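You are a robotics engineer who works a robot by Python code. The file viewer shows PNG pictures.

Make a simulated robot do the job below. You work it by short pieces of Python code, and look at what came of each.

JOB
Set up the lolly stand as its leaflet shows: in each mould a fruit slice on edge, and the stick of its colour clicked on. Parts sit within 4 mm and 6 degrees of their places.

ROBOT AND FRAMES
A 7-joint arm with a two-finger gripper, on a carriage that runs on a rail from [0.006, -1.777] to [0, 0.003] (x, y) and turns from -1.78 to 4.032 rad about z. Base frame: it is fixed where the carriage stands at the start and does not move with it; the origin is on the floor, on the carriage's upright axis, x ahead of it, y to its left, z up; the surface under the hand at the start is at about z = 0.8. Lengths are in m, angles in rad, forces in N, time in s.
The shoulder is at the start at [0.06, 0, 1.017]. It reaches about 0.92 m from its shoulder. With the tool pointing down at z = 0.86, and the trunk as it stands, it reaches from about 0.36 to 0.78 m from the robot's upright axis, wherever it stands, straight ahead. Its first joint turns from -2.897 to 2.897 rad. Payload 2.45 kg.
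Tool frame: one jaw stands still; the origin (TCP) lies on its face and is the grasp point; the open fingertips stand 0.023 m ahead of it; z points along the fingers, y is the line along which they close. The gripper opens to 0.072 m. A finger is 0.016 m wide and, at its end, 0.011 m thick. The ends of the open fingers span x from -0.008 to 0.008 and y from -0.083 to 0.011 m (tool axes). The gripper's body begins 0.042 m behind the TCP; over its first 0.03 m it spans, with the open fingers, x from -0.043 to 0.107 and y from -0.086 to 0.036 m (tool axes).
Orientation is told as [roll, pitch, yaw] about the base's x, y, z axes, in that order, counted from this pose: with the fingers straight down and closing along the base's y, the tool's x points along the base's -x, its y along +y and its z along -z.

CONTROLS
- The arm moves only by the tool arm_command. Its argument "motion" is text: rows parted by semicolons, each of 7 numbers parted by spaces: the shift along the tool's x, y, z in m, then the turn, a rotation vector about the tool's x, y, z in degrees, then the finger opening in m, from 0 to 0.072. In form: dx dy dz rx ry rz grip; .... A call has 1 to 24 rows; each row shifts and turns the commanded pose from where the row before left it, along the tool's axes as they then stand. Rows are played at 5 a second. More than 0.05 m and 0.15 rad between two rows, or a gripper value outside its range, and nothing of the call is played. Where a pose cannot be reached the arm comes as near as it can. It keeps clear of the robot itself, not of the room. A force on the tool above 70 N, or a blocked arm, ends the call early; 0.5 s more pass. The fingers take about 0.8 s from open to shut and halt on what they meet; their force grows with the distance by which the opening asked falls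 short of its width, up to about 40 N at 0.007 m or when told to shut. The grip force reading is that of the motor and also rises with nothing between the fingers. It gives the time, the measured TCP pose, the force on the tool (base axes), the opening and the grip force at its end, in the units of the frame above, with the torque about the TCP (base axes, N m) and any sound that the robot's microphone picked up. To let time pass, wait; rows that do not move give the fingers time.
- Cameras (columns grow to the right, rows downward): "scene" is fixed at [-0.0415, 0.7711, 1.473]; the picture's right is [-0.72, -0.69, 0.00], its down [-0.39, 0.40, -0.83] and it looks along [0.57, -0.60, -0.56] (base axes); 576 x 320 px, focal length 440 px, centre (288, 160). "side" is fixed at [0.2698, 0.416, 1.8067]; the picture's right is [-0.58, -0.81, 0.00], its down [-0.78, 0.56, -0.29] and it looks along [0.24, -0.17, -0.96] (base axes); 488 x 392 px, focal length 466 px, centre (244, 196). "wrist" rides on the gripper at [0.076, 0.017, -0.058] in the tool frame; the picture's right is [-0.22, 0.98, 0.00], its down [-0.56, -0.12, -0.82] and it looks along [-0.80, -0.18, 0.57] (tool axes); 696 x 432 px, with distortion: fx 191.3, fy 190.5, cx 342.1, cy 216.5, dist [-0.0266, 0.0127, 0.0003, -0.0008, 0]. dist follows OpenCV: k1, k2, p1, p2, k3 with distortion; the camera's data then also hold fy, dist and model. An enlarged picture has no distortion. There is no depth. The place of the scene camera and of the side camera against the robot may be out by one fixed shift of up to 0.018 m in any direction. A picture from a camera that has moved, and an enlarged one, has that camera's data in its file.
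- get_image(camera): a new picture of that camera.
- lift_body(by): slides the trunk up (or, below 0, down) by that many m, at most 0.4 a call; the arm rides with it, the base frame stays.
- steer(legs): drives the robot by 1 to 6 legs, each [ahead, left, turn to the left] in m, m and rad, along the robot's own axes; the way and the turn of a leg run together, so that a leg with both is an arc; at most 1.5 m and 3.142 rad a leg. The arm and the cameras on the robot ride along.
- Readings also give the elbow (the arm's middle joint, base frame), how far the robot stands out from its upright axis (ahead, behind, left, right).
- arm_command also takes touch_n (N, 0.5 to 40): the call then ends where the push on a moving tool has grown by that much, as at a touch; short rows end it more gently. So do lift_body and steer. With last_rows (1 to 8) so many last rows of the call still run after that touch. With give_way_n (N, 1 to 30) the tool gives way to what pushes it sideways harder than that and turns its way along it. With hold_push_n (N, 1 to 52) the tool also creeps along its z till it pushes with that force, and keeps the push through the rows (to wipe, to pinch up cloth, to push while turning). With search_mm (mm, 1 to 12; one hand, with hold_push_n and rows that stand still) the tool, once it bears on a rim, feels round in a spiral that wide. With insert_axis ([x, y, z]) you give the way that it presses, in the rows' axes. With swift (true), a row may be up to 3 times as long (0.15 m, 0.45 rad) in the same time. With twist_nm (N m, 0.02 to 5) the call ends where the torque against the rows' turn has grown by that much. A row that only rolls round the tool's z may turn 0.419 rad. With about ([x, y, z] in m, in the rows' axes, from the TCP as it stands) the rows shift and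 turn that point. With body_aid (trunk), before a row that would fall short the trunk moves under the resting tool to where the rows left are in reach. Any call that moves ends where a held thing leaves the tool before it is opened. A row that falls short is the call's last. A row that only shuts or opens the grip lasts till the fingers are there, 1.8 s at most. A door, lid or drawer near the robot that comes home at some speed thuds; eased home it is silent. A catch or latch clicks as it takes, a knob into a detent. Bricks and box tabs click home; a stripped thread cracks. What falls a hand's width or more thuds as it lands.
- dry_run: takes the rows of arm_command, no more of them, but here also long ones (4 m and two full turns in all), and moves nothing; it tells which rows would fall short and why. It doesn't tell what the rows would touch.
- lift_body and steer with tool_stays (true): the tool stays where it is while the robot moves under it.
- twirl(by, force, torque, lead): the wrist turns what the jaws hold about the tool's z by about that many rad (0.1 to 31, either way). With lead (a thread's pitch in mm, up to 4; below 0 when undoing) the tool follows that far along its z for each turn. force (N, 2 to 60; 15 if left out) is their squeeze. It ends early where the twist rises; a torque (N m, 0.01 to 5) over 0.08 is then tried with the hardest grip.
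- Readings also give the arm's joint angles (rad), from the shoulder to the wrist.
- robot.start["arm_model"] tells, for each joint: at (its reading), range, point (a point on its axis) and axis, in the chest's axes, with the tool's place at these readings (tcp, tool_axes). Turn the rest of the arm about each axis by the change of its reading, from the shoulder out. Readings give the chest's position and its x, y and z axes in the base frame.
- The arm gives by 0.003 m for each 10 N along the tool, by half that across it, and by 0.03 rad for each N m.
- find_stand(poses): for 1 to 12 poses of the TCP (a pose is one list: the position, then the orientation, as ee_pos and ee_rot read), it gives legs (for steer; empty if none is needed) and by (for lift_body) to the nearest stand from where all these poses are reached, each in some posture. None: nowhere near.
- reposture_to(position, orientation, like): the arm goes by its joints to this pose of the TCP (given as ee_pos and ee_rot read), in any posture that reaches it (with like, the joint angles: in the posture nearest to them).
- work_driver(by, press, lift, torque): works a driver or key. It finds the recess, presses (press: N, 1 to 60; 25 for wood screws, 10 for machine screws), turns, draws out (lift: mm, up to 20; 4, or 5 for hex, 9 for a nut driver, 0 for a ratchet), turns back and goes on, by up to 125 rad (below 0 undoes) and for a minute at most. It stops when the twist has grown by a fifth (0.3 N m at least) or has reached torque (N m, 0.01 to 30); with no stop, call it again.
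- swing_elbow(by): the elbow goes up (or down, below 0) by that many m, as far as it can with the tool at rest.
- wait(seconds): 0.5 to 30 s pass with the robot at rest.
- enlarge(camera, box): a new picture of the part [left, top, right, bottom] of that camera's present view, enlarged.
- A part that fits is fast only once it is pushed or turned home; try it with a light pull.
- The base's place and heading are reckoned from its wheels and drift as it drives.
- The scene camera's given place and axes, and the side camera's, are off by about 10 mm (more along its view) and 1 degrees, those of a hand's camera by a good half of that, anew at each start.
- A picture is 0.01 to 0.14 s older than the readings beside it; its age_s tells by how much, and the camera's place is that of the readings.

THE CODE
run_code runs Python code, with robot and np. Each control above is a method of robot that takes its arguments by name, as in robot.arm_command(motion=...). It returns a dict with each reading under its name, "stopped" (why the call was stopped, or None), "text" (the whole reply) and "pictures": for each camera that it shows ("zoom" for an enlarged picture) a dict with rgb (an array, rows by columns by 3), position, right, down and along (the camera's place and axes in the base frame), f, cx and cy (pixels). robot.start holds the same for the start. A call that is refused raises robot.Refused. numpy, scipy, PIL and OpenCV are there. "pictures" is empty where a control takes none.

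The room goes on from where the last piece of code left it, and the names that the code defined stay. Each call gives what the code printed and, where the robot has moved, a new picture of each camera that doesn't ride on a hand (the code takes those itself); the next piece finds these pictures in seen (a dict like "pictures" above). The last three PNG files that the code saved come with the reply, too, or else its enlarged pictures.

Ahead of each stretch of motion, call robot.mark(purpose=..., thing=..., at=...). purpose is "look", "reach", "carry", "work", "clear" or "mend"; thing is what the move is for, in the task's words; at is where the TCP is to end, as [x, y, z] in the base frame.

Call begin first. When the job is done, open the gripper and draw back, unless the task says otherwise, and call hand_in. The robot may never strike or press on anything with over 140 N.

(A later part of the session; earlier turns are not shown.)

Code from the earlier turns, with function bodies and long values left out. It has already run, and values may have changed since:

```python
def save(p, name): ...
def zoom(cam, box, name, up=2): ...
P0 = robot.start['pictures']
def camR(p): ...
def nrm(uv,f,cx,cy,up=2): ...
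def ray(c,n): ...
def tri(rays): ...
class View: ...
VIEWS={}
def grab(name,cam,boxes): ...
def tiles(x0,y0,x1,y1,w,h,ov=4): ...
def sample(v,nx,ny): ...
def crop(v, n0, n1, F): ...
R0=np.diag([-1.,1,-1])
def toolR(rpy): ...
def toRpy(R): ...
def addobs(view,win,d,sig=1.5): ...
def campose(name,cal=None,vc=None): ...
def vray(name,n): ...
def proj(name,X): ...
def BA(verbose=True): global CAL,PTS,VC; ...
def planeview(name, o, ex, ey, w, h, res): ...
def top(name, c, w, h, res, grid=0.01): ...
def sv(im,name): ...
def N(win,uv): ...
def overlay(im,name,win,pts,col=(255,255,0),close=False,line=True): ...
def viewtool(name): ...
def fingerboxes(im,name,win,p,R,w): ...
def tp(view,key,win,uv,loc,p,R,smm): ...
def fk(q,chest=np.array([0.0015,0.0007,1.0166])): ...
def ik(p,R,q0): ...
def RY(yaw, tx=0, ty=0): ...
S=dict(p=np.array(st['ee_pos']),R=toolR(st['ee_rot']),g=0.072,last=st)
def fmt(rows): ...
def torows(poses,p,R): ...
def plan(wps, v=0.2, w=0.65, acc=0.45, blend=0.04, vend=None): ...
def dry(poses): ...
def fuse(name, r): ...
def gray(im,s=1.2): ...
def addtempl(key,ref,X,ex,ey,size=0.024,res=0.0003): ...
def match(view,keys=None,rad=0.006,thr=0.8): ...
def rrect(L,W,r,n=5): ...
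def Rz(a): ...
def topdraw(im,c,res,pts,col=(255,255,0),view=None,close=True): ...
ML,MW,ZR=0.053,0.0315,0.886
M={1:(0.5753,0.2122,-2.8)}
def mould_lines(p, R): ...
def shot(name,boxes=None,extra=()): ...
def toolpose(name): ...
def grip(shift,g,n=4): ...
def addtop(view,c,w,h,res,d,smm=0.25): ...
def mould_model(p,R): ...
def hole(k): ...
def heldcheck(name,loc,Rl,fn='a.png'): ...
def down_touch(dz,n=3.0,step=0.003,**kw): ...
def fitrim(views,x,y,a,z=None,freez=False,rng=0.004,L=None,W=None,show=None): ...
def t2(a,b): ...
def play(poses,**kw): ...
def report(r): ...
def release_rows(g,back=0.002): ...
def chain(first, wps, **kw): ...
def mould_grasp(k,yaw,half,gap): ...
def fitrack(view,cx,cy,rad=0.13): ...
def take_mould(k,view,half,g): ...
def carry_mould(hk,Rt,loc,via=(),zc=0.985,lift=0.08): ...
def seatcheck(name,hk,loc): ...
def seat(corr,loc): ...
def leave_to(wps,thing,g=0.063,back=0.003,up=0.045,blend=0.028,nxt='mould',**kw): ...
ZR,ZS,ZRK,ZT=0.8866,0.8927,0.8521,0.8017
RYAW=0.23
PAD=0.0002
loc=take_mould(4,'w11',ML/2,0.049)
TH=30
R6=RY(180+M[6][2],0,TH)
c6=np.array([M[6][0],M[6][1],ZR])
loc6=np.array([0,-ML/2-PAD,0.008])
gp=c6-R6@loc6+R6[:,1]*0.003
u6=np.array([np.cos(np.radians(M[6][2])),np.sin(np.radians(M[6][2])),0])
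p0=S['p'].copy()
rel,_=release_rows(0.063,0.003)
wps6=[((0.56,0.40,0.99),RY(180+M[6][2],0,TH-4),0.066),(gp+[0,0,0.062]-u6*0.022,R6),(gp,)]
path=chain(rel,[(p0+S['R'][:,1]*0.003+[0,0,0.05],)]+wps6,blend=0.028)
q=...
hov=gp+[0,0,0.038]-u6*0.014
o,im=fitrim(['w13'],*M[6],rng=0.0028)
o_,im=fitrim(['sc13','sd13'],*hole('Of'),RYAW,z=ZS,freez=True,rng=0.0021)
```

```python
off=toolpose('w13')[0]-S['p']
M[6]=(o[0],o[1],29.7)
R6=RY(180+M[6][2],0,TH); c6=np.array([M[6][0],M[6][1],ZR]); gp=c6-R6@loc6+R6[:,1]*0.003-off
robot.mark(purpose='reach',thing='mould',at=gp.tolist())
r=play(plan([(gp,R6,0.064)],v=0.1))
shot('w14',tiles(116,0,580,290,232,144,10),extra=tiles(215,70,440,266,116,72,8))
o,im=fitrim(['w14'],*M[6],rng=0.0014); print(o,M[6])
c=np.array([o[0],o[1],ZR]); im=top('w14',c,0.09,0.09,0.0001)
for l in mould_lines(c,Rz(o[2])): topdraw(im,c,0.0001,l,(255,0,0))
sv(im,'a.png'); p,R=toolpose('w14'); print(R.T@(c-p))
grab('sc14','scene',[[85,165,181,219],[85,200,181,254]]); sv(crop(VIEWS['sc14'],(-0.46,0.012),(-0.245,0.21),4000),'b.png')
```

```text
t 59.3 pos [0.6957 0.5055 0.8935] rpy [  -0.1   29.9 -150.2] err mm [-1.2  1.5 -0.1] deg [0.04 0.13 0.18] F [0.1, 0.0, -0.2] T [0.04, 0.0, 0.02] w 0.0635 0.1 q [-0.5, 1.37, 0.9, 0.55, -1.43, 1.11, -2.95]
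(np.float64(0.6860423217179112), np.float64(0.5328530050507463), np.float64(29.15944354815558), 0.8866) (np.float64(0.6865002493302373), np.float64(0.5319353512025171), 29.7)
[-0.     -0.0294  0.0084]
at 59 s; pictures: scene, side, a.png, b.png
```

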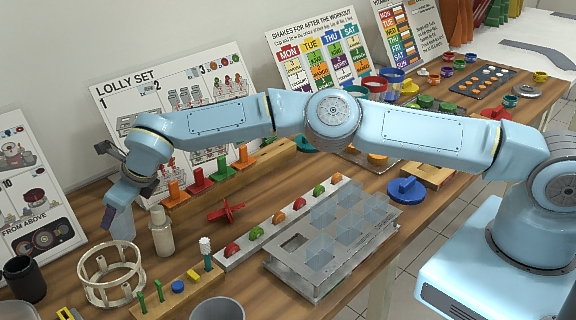

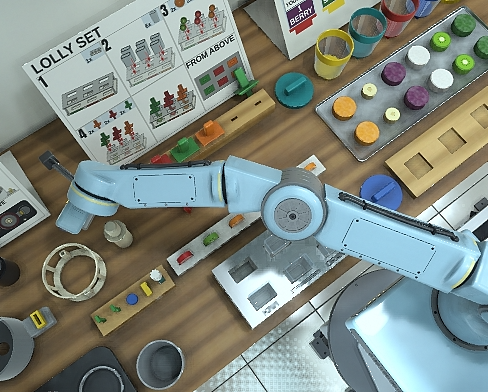

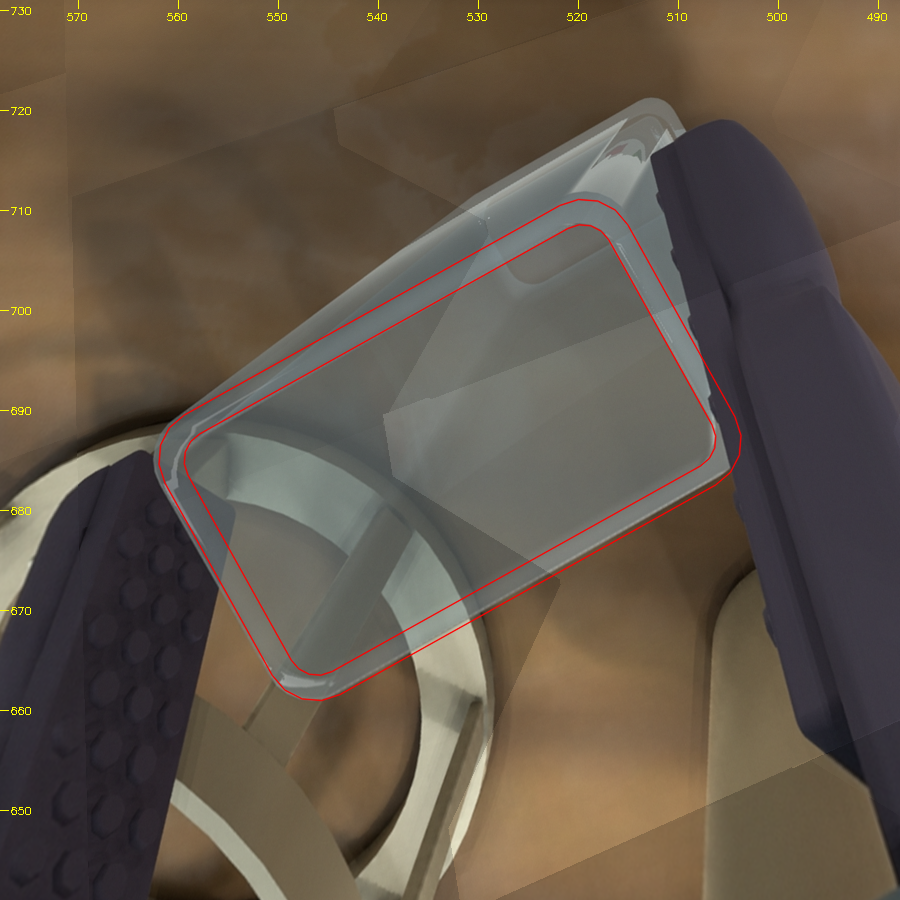

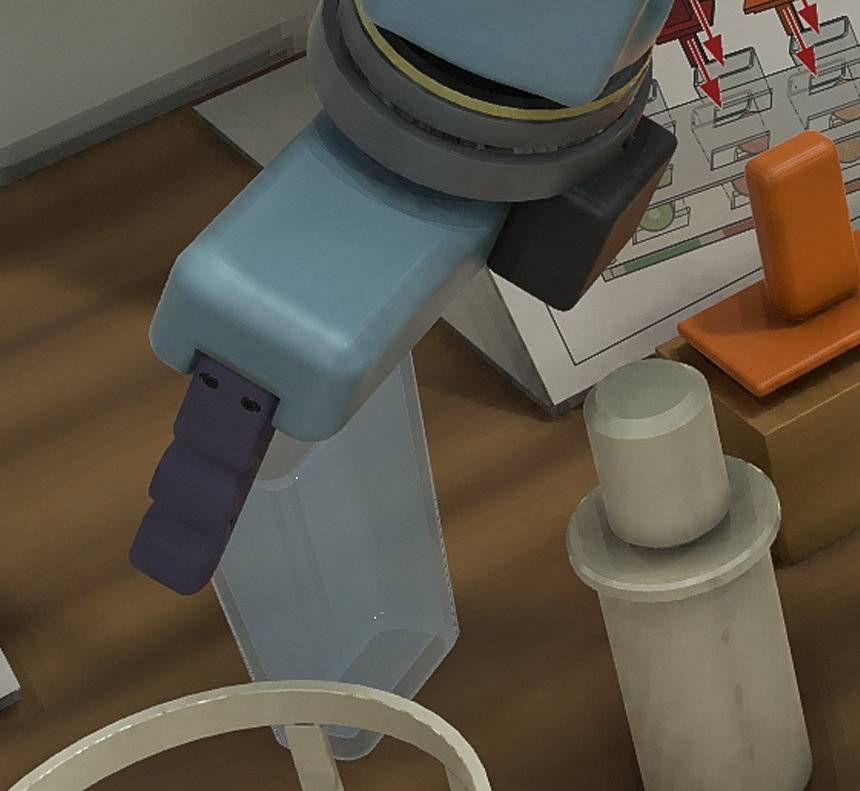

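```python
r=grip([0,-0.0027,0],0.049)
loc=np.array([0,-0.0267,0.0082]); Rt=RY(180+RYAW,0,TH); h=hole('Kf'); tgt=np.array([h[0],h[1],ZS])-Rt@loc; p=S['p'].copy()
path=plan([(p+[0,0,0.05]-u6*0.006,),(p+[0,0,0.145]-u6*0.028,),((tgt[0],tgt[1],1.005),Rt),(tgt+[0,0,0.052],)],blend=0.03)
d=dry(path[:24]); print(len(path))
if S['last']['width']>0.051 and 'every row' in d['text']:
    robot.mark(purpose='carry',thing='mould',at=tgt.tolist())
    r=play(path)
    shot('w15',tiles(116,0,580,290,232,144,10),extra=tiles(215,70,440,266,116,72,8))
    heldcheck('w15',loc,Rt.T@Rz(RYAW),'a.png'); print(fitrack('w15',*h),h)
    grab('sc15','scene',[[250,170,346,224],[250,210,346,264]])
    p,R=toolpose('w15'); win=((-0.085,0.025),4000); im=crop(VIEWS['sc15'],win[0],(0.13,0.235),4000)
    for l in mould_model(p+R@loc,R@Rt.T@Rz(RYAW)): overlay(im,'sc15',win,l,(255,0,0),True)
    sv(im,'b.png')
```

```text
t 60.4 pos [0.6967 0.5071 0.8931] rpy [  -0.1   29.9 -150.2] err mm [ 1.2  0.8 -0.5] deg [-0.    0.1   0.16] F [0.3, 0.8, 0.0] T [-0.01, -0.01, 0.02] w 0.0529 21.8 q [-0.5, 1.37, 0.9, 0.54, -1.43, 1.11, -2.95]
    mean force: [0.05, 0.06, 0.1]
every row is in reach
17
t 64.2 pos [0.3853 0.2995 0.9499] rpy [   0.2   30.1 -179.6] err mm [-0.3 -0.8 -1.9] deg [-0.15 -0.08  0.12] F [-0.5, -0.6, 0.2] T [-0.02, 0.01, 0.02] w 0.0529 21.4 q [-0.17, 0.59, 0.96, 2.25, -1.77, 1.04, -1.23]
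rim [0.3903 0.3267 0.944 ] foot [0.3904 0.3264 0.859 ]
(array([-0.0003, -0.    ]), (np.float32(4.2), np.float32(2.0))) [0.3895 0.327 ]
at 64 s; pictures: scene, side, a.png, b.png
```

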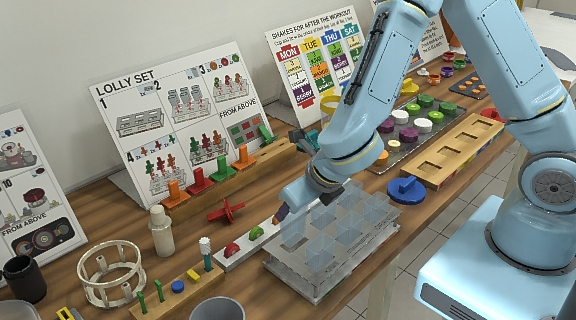

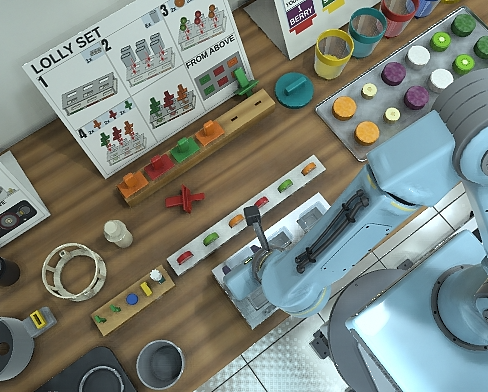

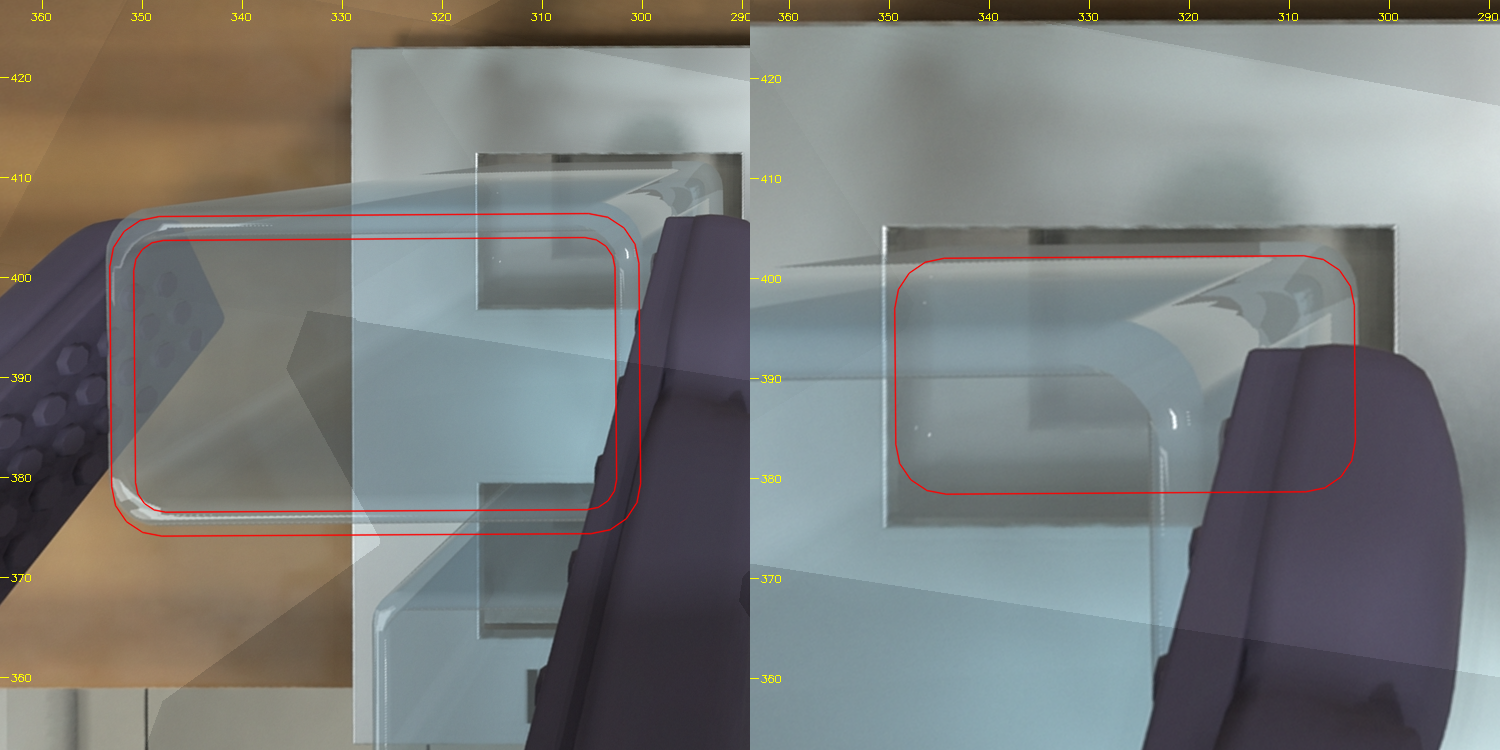

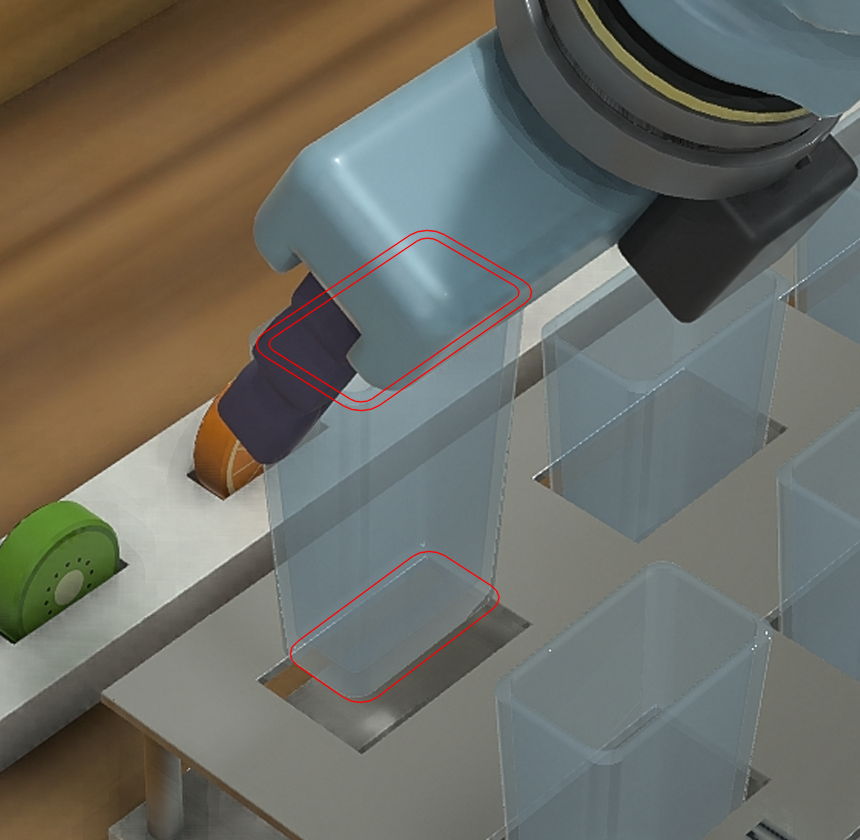

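```python
loc=loc+Rt.T@np.array([0.0011,0,0])
p=S['p']+[-0.0022,0.0007,0]
r=play(plan([(p+[0,0,-0.012],),(p+[0,0,-0.040],)],v=0.08,blend=0.005))
ok=seat(np.zeros(2),loc)
ims=[top(n,[0.486,0.239,0.8147],0.42,0.06,0.0003) for n in ['side0','scene0','w0','w3','w10']]
sv(np.vstack(ims),'a.png')
ims=[planeview(n,[0.4812,0.239,0.817],[0,-1,0],[0,0,-1],0.42,0.05,0.0003) for n in ['scene0','w3','w4','w8','w6','w10']]
sv(np.vstack(ims),'b.png')
```

```text
t 65.4 pos [0.3822 0.3008 0.9105] rpy [   0.1   30.1 -179.6] err mm [-1.2 -0.2 -1.3] deg [-0.1  -0.08  0.15] F [-0.2, 0.2, -1.5] T [-0.02, 0.01, 0.04] w 0.0529 21.6 q [-0.22, 0.69, 0.9, 2.27, -1.92, 1.08, -1.1]
t 67.2 pos [0.3848 0.3015 0.9   ] rpy [   0.    30.  -179.4] err mm [1.4 0.5 0. ] deg [ 0.   -0.02  0.38] F [0.5, 0.3, 0.4] T [0.05, 0.0, -0.02] w 0.0529 21.4 q [-0.23, 0.72, 0.88, 2.28, -1.96, 1.08, -1.06]
    stopped in row 6: the force on the tool changed by as much as was asked; the commanded pose now lies on the row's line, as far along as the tool got
rim z 0.8928985916889677
at 67 s; pictures: scene, side, a.png, b.png
```

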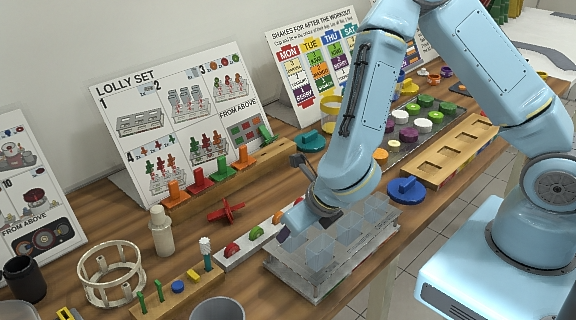

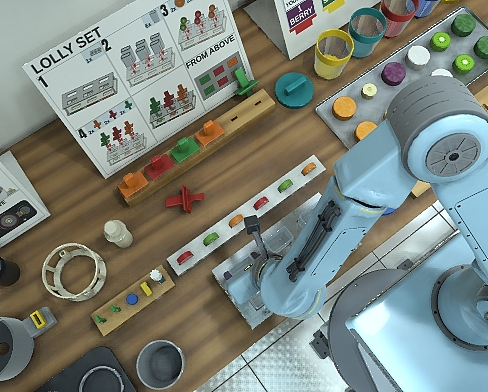

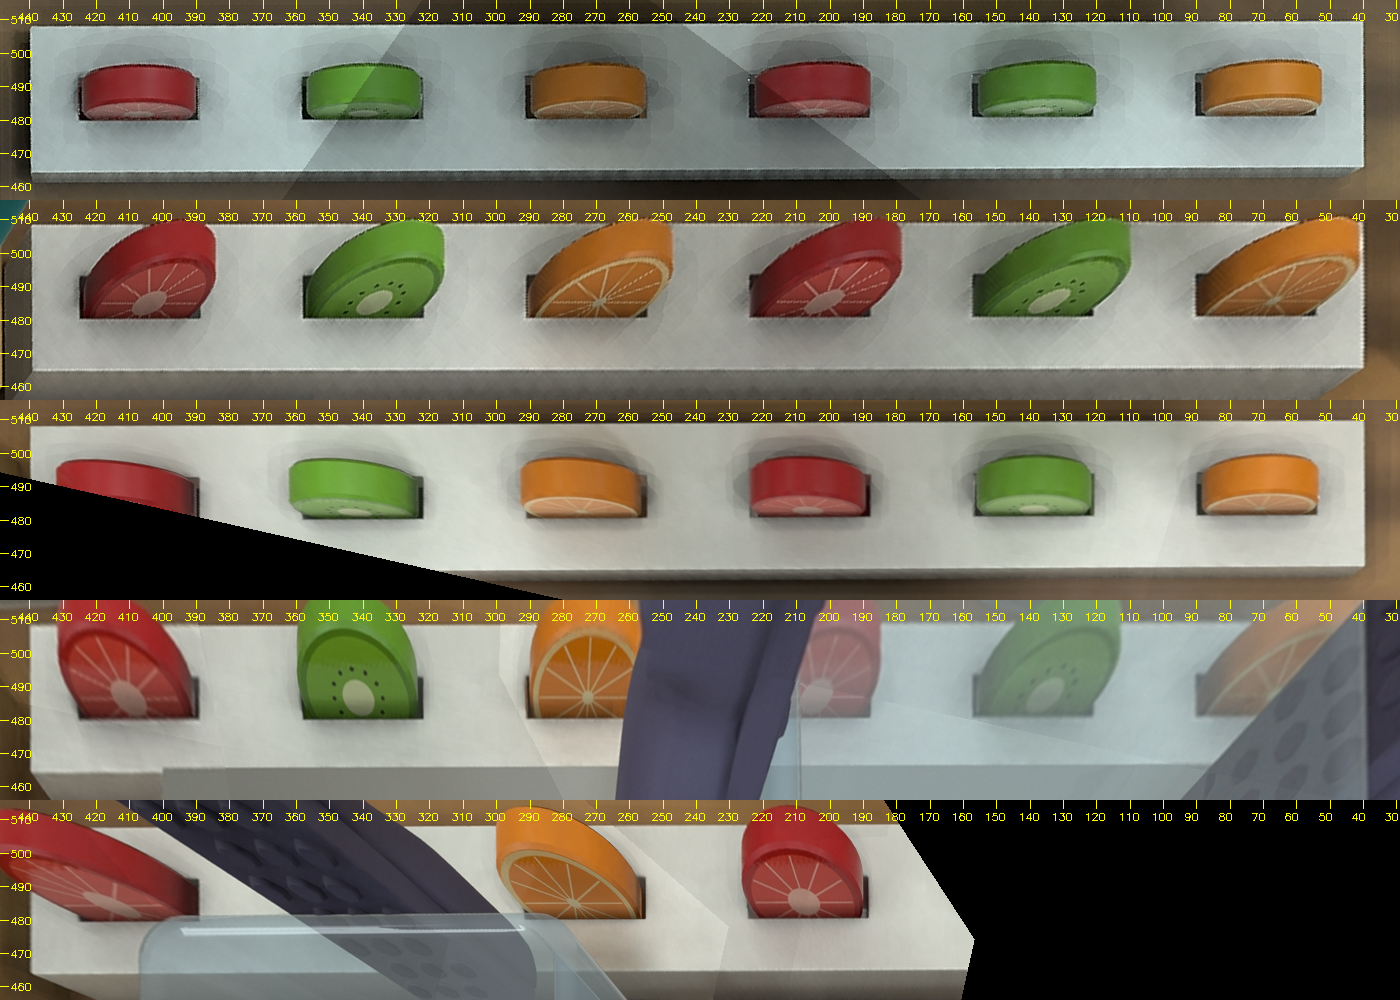

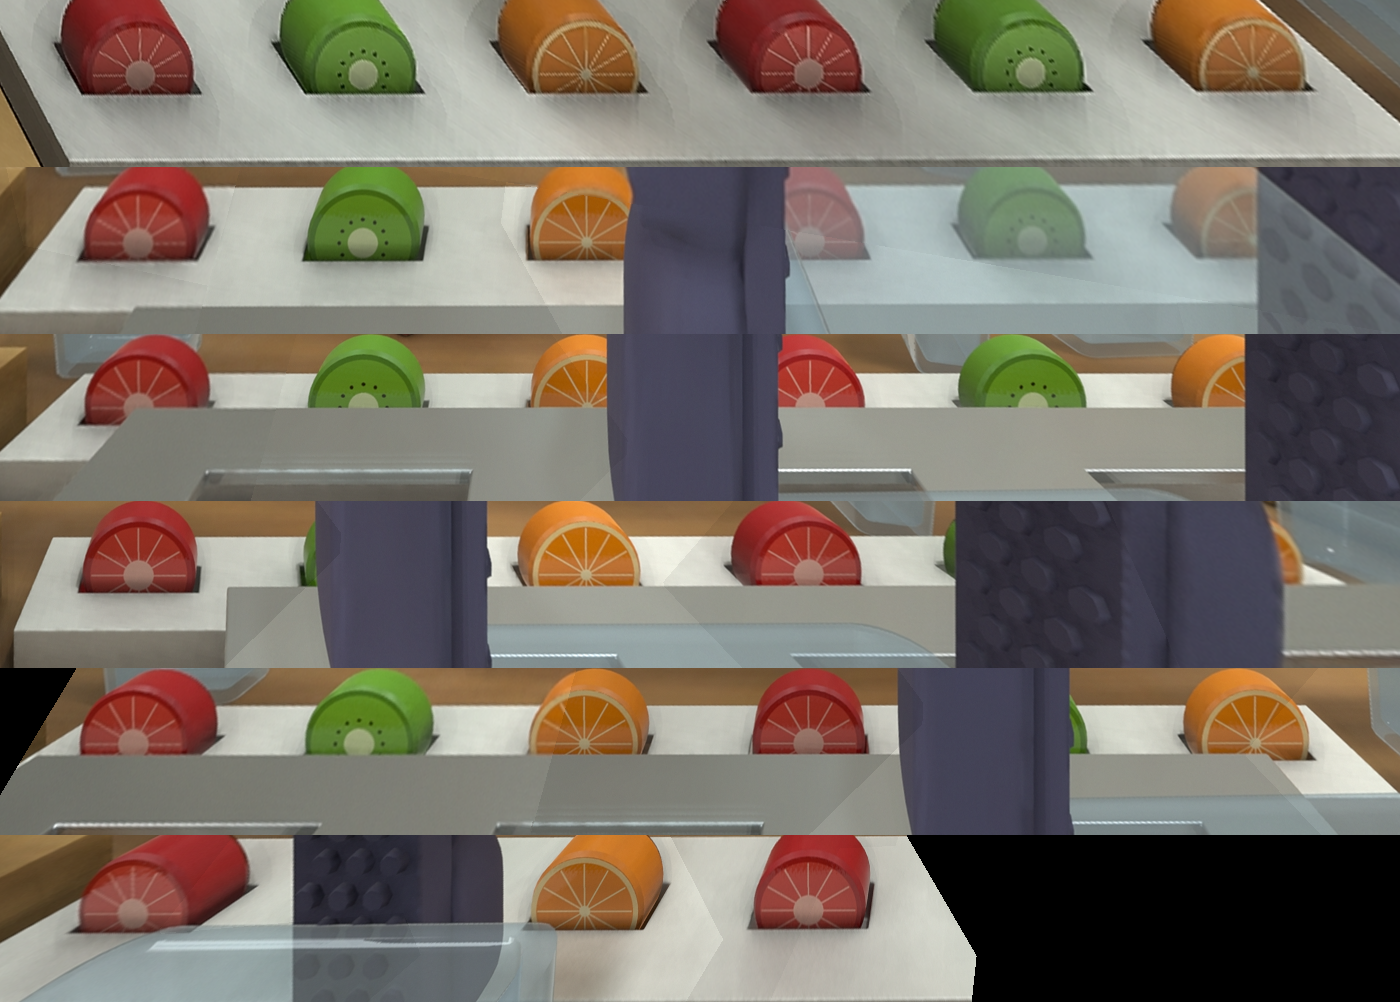

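```python
ST=0.0115; SD=0.033; SZ=0.8195
SL={'r1':0.4076,'g1':0.3404,'o1':0.2732,'r2':0.2063,'g2':0.1397,'o2':0.0731}
def slice_c(k): y=SL[k]; return np.array([0.487-0.0035*(y-0.24),y,SZ])
R90=RY(90+RYAW); ZG=0.848
def slice_grasp(k,gap=0.003):
    c=slice_c(k); return np.array([c[0],c[1],ZG])+R90[:,1]*(ST/2+PAD+gap)
def disc(c,n=48,R=np.eye(3)):
    t=np.linspace(0,2*np.pi,n); return [c+np.c_[np.full(n,s*ST/2),SD/2*np.cos(t),SD/2*np.sin(t)]@R.T for s in (-1,1)]
gp=slice_grasp('g1')
if ok:
    r=leave_to([((gp[0],gp[1],0.935),R90,0.024),(gp,)],'mould',up=0.05,nxt='kiwi slice')
    shot('w16',tiles(116,0,580,290,232,144,10),extra=tiles(270,100,386,230,116,72,8))
    win=((-0.5,-0.75),1400); im=crop(VIEWS['w16'],win[0],(0.35,0.05),1400)
    for l in disc(slice_c('g1')): overlay(im,'w16',win,l,(255,0,0))
    fingerboxes(im,'w16',win,*toolpose('w16'),0.024); sv(im,'a.png')
    p,R=toolpose('w16'); print(p-S['p'],R.T@(slice_c('g1')-p))
    grab('sc16','scene',tiles(255,160,400,265,96,54)); grab('sd16','side',tiles(205,185,360,320,82,66))
    RIM={}; ims=[]
    for k in ['Kf','Kn','Sf','Sn','Of','On']:
        o,im=fitrim(['sc16','sd16'],*hole(k),RYAW,z=ZS,freez=True,rng=0.0014); RIM[k]=o; print(k,np.round(o,4),(np.array(o[:2])-hole(k))*1000); ims.append(im)
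    sv(np.vstack([np.hstack(ims[i:i+2]) for i in (0,2,4)]),'b.png')
```

```text
t 67.7 pos [0.3848 0.3014 0.9   ] rpy [   0.    30.  -179.4] err mm [1.4 0.4 0. ] deg [ 0.   -0.02  0.38] F [-0.1, -0.1, -0.9] T [0.03, 0.0, -0.02] w 0.0631 0.1 q [-0.23, 0.72, 0.88, 2.28, -1.96, 1.08, -1.06]
    mean force: [0.15, -0.02, 0.07]
t 72.2 pos [0.4788 0.3406 0.8485] rpy [-0.2  0.3 90.5] err mm [1.1 0.2 0.5] deg [-0.28 -0.23  0.3 ] F [0.0, 0.7, -0.3] T [-0.02, 0.01, 0.01] w 0.0237 0.0 q [-0.13, 1.02, 0.89, 1.71, -1.28, 1.08, -0.43]
[ 0.0005 -0.      0.0006] [-0.0001 -0.0084  0.0291]
Kf [0.3895 0.3279 0.9215 0.8936] [-0.0765  0.8441]
Kn [0.3244 0.3263 0.102  0.8937] [ 0.8376 -0.4429]
Sf [0.3911 0.2382 0.0041 0.8933] [ 1.2315 -1.0598]
Sn [0.3242 0.2387 0.0002 0.8933] [ 0.2759 -0.2593]
Of [0.3907 0.1511 0.4836 0.8934] [ 0.4129 -0.3542]
On [0.3235 0.1512 1.0602 0.8935] [-0.7071  0.0326]
at 72 s; pictures: scene, side, a.png, b.png
```

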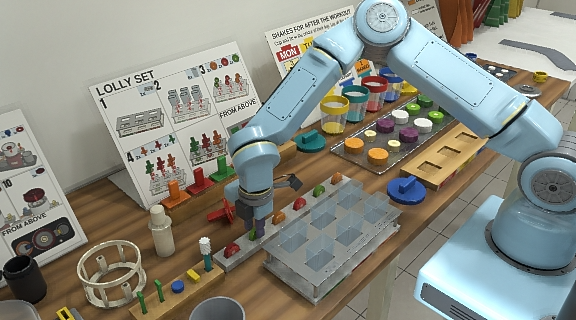

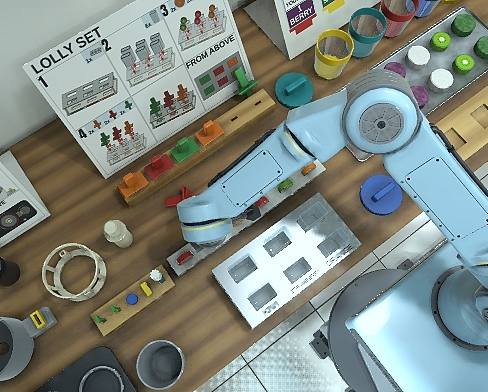

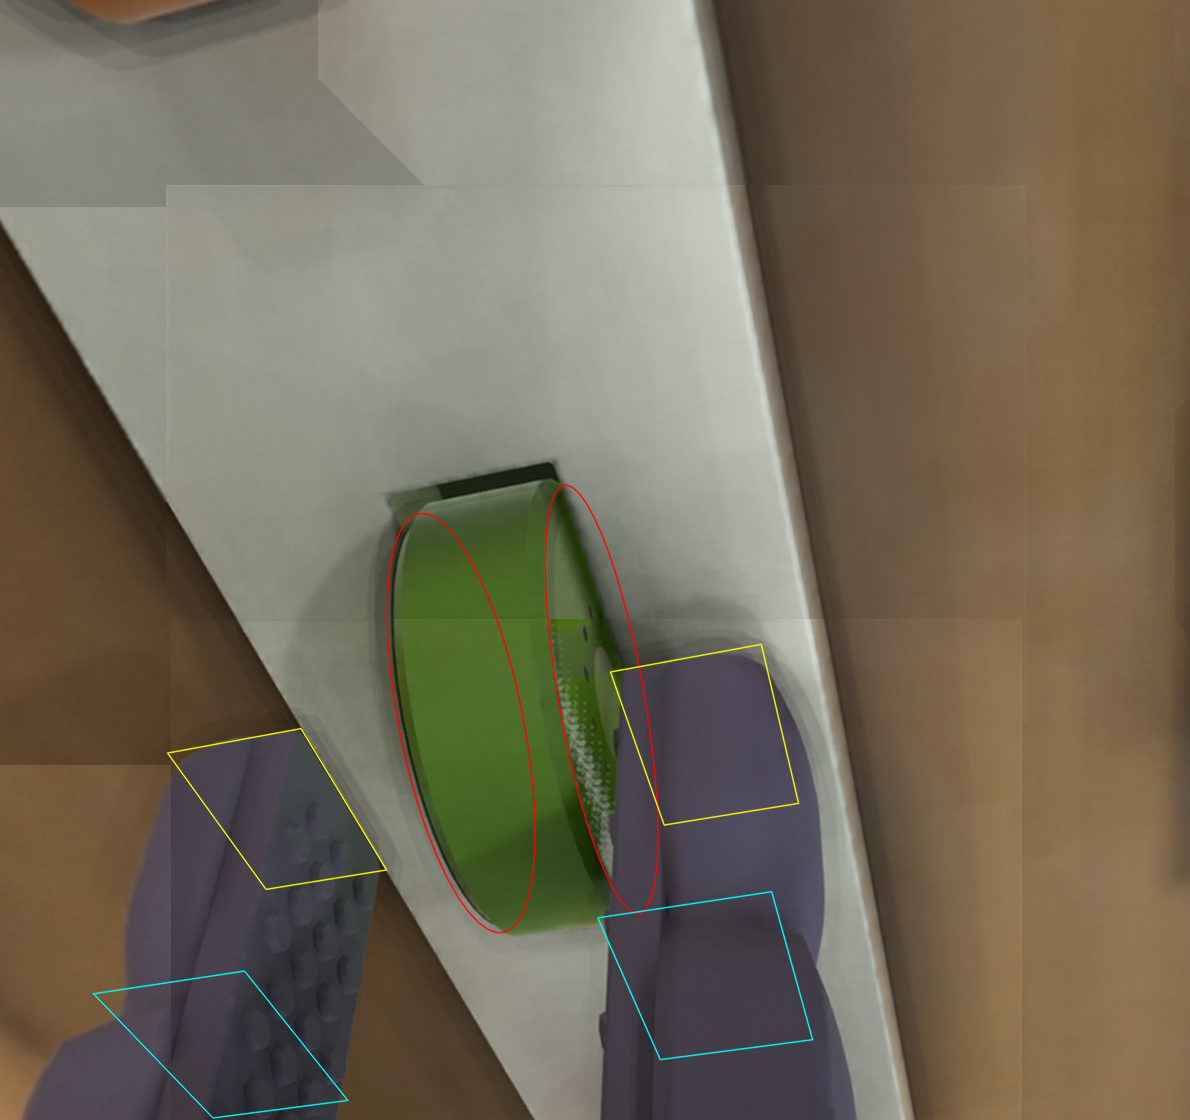

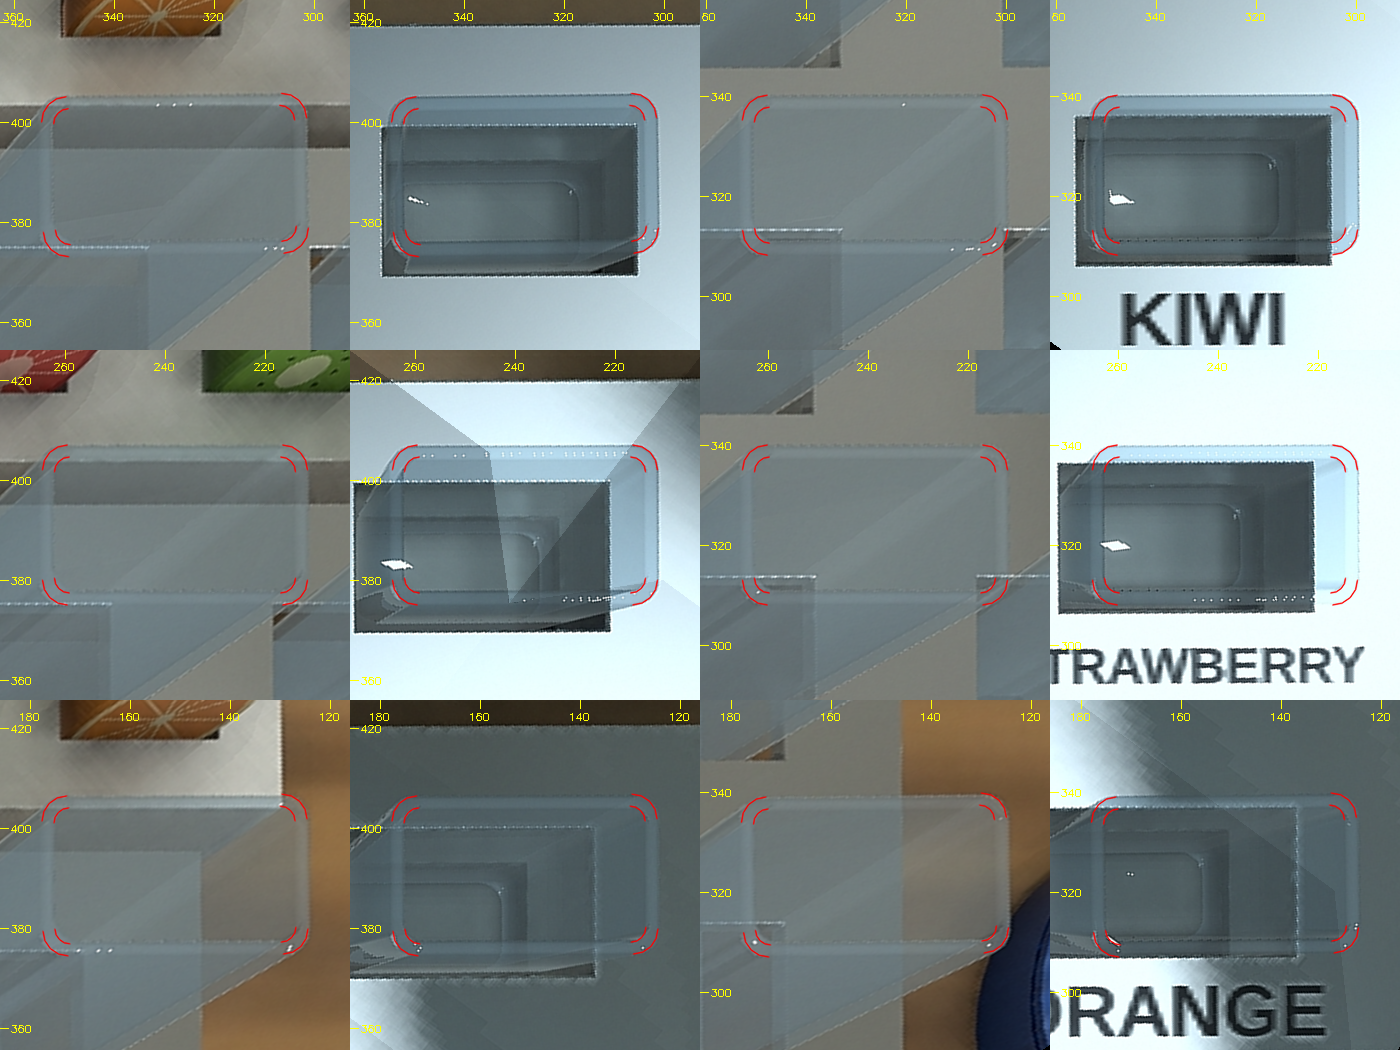

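```python
ZS=0.8933
def take_slice(k,view=None):
    p,R=toolpose(view) if view else (S['p']+BIAS,S['R'])
    loc=R.T@(slice_c(k)-p); sh=np.array([0,loc[1]+ST/2+PAD,0]); r=grip(sh,0.0085); return loc-sh
def carry_slice(hk,loc,name):
    o=RIM[hk]; Rt=RY(90+(o[2]+RYAW)/2); d=Rt@loc
    tgt=np.array([o[0]-d[0],o[1]-d[1],ZS+0.023+0.002])-BIAS
    robot.mark(purpose='carry',thing=name,at=tgt.tolist()); p=S['p'].copy()
    return play(plan([((p[0],p[1],0.957),),((tgt[0],tgt[1],0.957),Rt),(tgt,)],blend=0.025))
def dropcheck(name,hk,loc):
    shot(name,tiles(116,0,580,290,232,144,10),extra=tiles(230,100,440,236,116,72,8))
    p,R=toolpose(name); o,im=fitrim([name],*RIM[hk][:3],z=ZS,rng=0.0014); c=p+R@loc
    win=((-0.75,-0.85),1000); im=crop(VIEWS[name],win[0],(0.45,0.2),1000)
    for l in disc(c): overlay(im,name,win,l,(255,0,0))
    for l in mould_lines(np.array([o[0],o[1],ZS]),Rz(o[2])): overlay(im,name,win,l,(255,255,0),True)
    sv(im,'a.png'); print('rim',np.round(o,4),'slice',c,'corr mm',(np.array(o[:2])-c[:2])*1000); return np.array(o[:2])-c[:2]
BIAS=np.array([0.0005,0.0002,0.0003])
loc=take_slice('g1','w16'); print(loc)
if S['last']['width']>0.009:
    r=carry_slice('Kn',loc,'kiwi slice'); corr=dropcheck('w17','Kn',loc)
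```

```text
t 73.7 pos [0.4807 0.3426 0.8477] rpy [-0.2  0.3 90.5] err mm [ 0.6  2.2 -0.3] deg [-0.28 -0.23  0.3 ] F [-0.4, -0.5, 0.2] T [0.02, 0.06, 0.01] w 0.0104 8.6 q [-0.13, 1.02, 0.89, 1.7, -1.28, 1.09, -0.44]
    mean force: [-0.14, 0.15, 0.19]
[-0.0001 -0.006   0.0291]
t 76.3 pos [0.3171 0.3264 0.9188] rpy [-0.1  0.2 90.6] err mm [-0.8  0.4  0.8] deg [-0.17 -0.12  0.42] F [-0.4, 0.0, 2.1] T [0.01, 0.01, 0.01] w 0.0104 7.9 q [-0.14, 0.75, 1.06, 2.14, -1.19, 0.97, -0.04]
rim [0.3232 0.3267 3.9631 0.8933] slice [0.3232 0.326  0.8897] corr mm [-0.0641  0.7273]
at 76 s; pictures: scene, side, a.png
```

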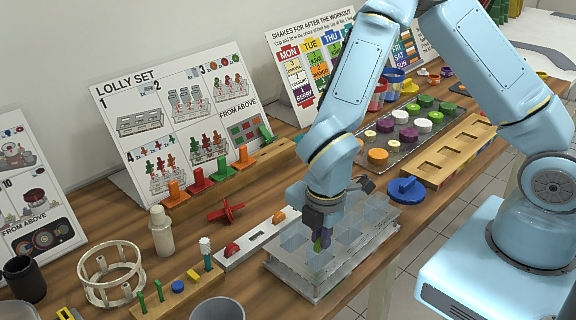

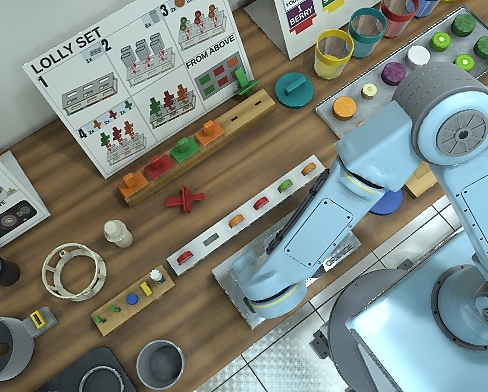

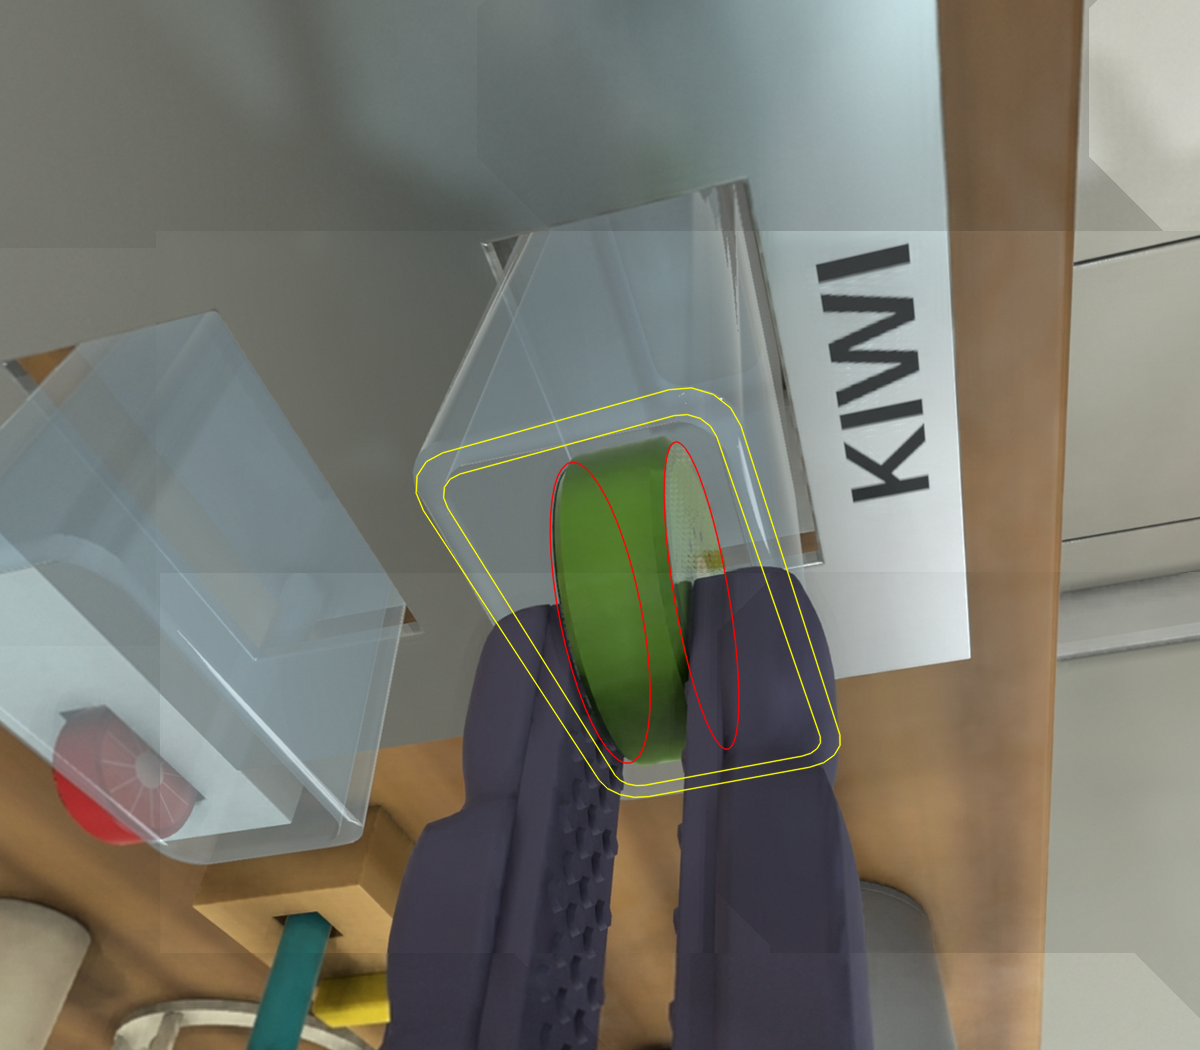

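```python
def drop_and_go(wps,thing,nxt,up=0.016):
    p0=S['p'].copy(); R=S['R']
    robot.mark(purpose='clear',thing=thing,at=(p0+[0,0,up]).tolist())
    play([(p0,R,0.0165)])
    path=plan([(p0+[0,0,up],)]+list(wps),blend=0.025)
    robot.mark(purpose='reach',thing=nxt,at=path[-1][0].tolist())
    return play(path)
def boxat(cam,X,w=None):
    v={'scene':'scene0','side':'side0'}[cam]; n=proj(v,np.array(X)); P=P0[cam]
    u=n[0]*P['f']+P['cx']; vv=n[1]*P['f']+P['cy']; w,h=(96,54) if cam=='scene' else (82,66)
    H,W=P['rgb'].shape[:2]; x0=int(np.clip(u-w/2,0,W-w)); y0=int(np.clip(vv-h/2,0,H-h)); return [x0,y0,x0+w,y0+h]
def lookin(tag,keys,fn='b.png'):
    ims=[]
    for hk in keys:
        h=hole(hk); c=np.array([h[0],h[1],0.8275])
        grab('sd'+tag,'side',[boxat('side',c+[0,0,0.02])]); grab('sc'+tag,'scene',[boxat('scene',c+[0,0,0.02])])
        row=[]
        for v,F in (('sd'+tag,7000),('sc'+tag,4500)):
            n=proj(v,c+[0,0,0.02]); win=(n-250/F,F); im=crop(VIEWS[v],win[0],n+250.5/F,F)
            im=np.clip((im.astype(float)/255)**0.75*270,0,255).astype(np.uint8)
            for l in disc(c): overlay(im,v,win,l[::2],(255,255,0),line=False) if False else overlay(im,v,win,l,(255,255,0))
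            row.append(im[:500,:500])
        ims.append(np.vstack(row))
    sv(np.hstack(ims),fn)
gp=slice_grasp('r1')-BIAS+[0,-0.002,0]
r=drop_and_go([((gp[0],gp[1],0.94),R90,0.024),(gp,)],'kiwi slice','strawberry slice')
lookin('18',['Kn'])
```

```text
t 76.8 pos [0.3172 0.3263 0.9189] rpy [-0.1  0.1 90. ] err mm [-0.7  0.3  0.9] deg [-0.11 -0.06 -0.15] F [-0.2, -0.2, 0.7] T [0.01, 0.0, 0.01] w 0.0161 0.0 q [-0.14, 0.75, 1.06, 2.14, -1.19, 0.97, -0.04]
    mean force: [-0.16, -0.18, 0.68]
t 79.5 pos [0.4785 0.4046 0.8482] rpy [-0.1  0.1 90.3] err mm [ 1.5 -0.8  0.5] deg [-0.06 -0.06  0.07] F [-0.5, 0.2, -0.4] T [-0.02, 0.0, -0.05] w 0.0237 0.2 q [-0.27, 1.08, 0.88, 1.53, -1.26, 1.16, -0.46]
at 80 s; pictures: scene, side, b.png
```

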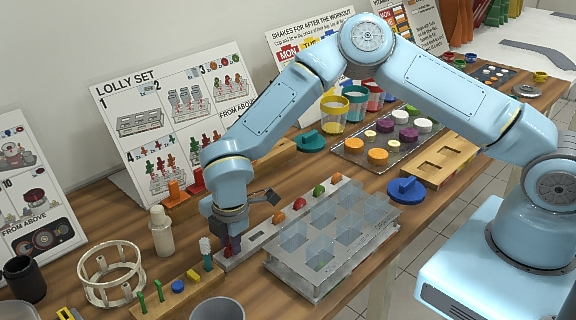

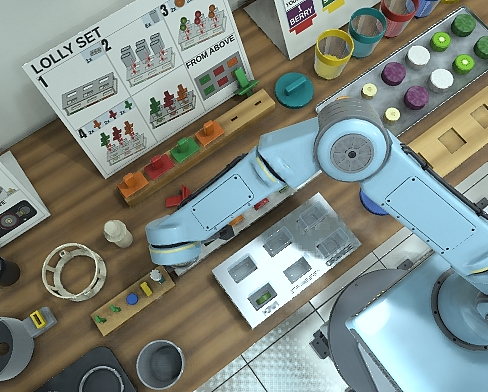

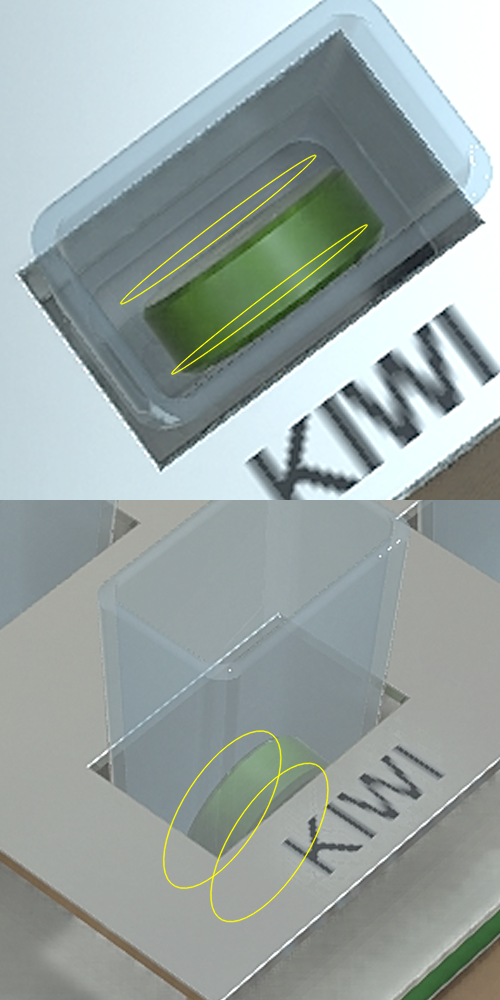

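```python
for i in range(3):
    grab('sd18_%d'%i,'side',[boxat('side',[0.324,0.326,0.83])]); grab('sc18_%d'%i,'scene',[boxat('scene',[0.324,0.326,0.84])])
c=np.array([0.3236,0.3267,0.8275])
def enh(im,g=0.8,k=1.0):
    im=im.astype(float); lo,hi=np.percentile(im,0.5),np.percentile(im,90); return np.clip(((im-lo).clip(0)/(hi-lo))**g*230,0,255).astype(np.uint8)
im=np.mean([top('sd18_%d'%i,c,0.06,0.04,0.00005,0.005) for i in range(3)],0); sv(enh(im),'a.png')
im=np.mean([planeview('sc18_%d'%i,c+[0,0,0.005],[0,-1,0],[0,0,-1],0.06,0.05,0.00006) for i in range(3)],0); sv(enh(im),'b.png')
print(campose('sd18')[0],campose('sc18')[0])
```

```text
[0.2739 0.4121 1.7922] [-0.0403  0.7791  1.4617]
at 80 s; pictures: a.png, b.png
```

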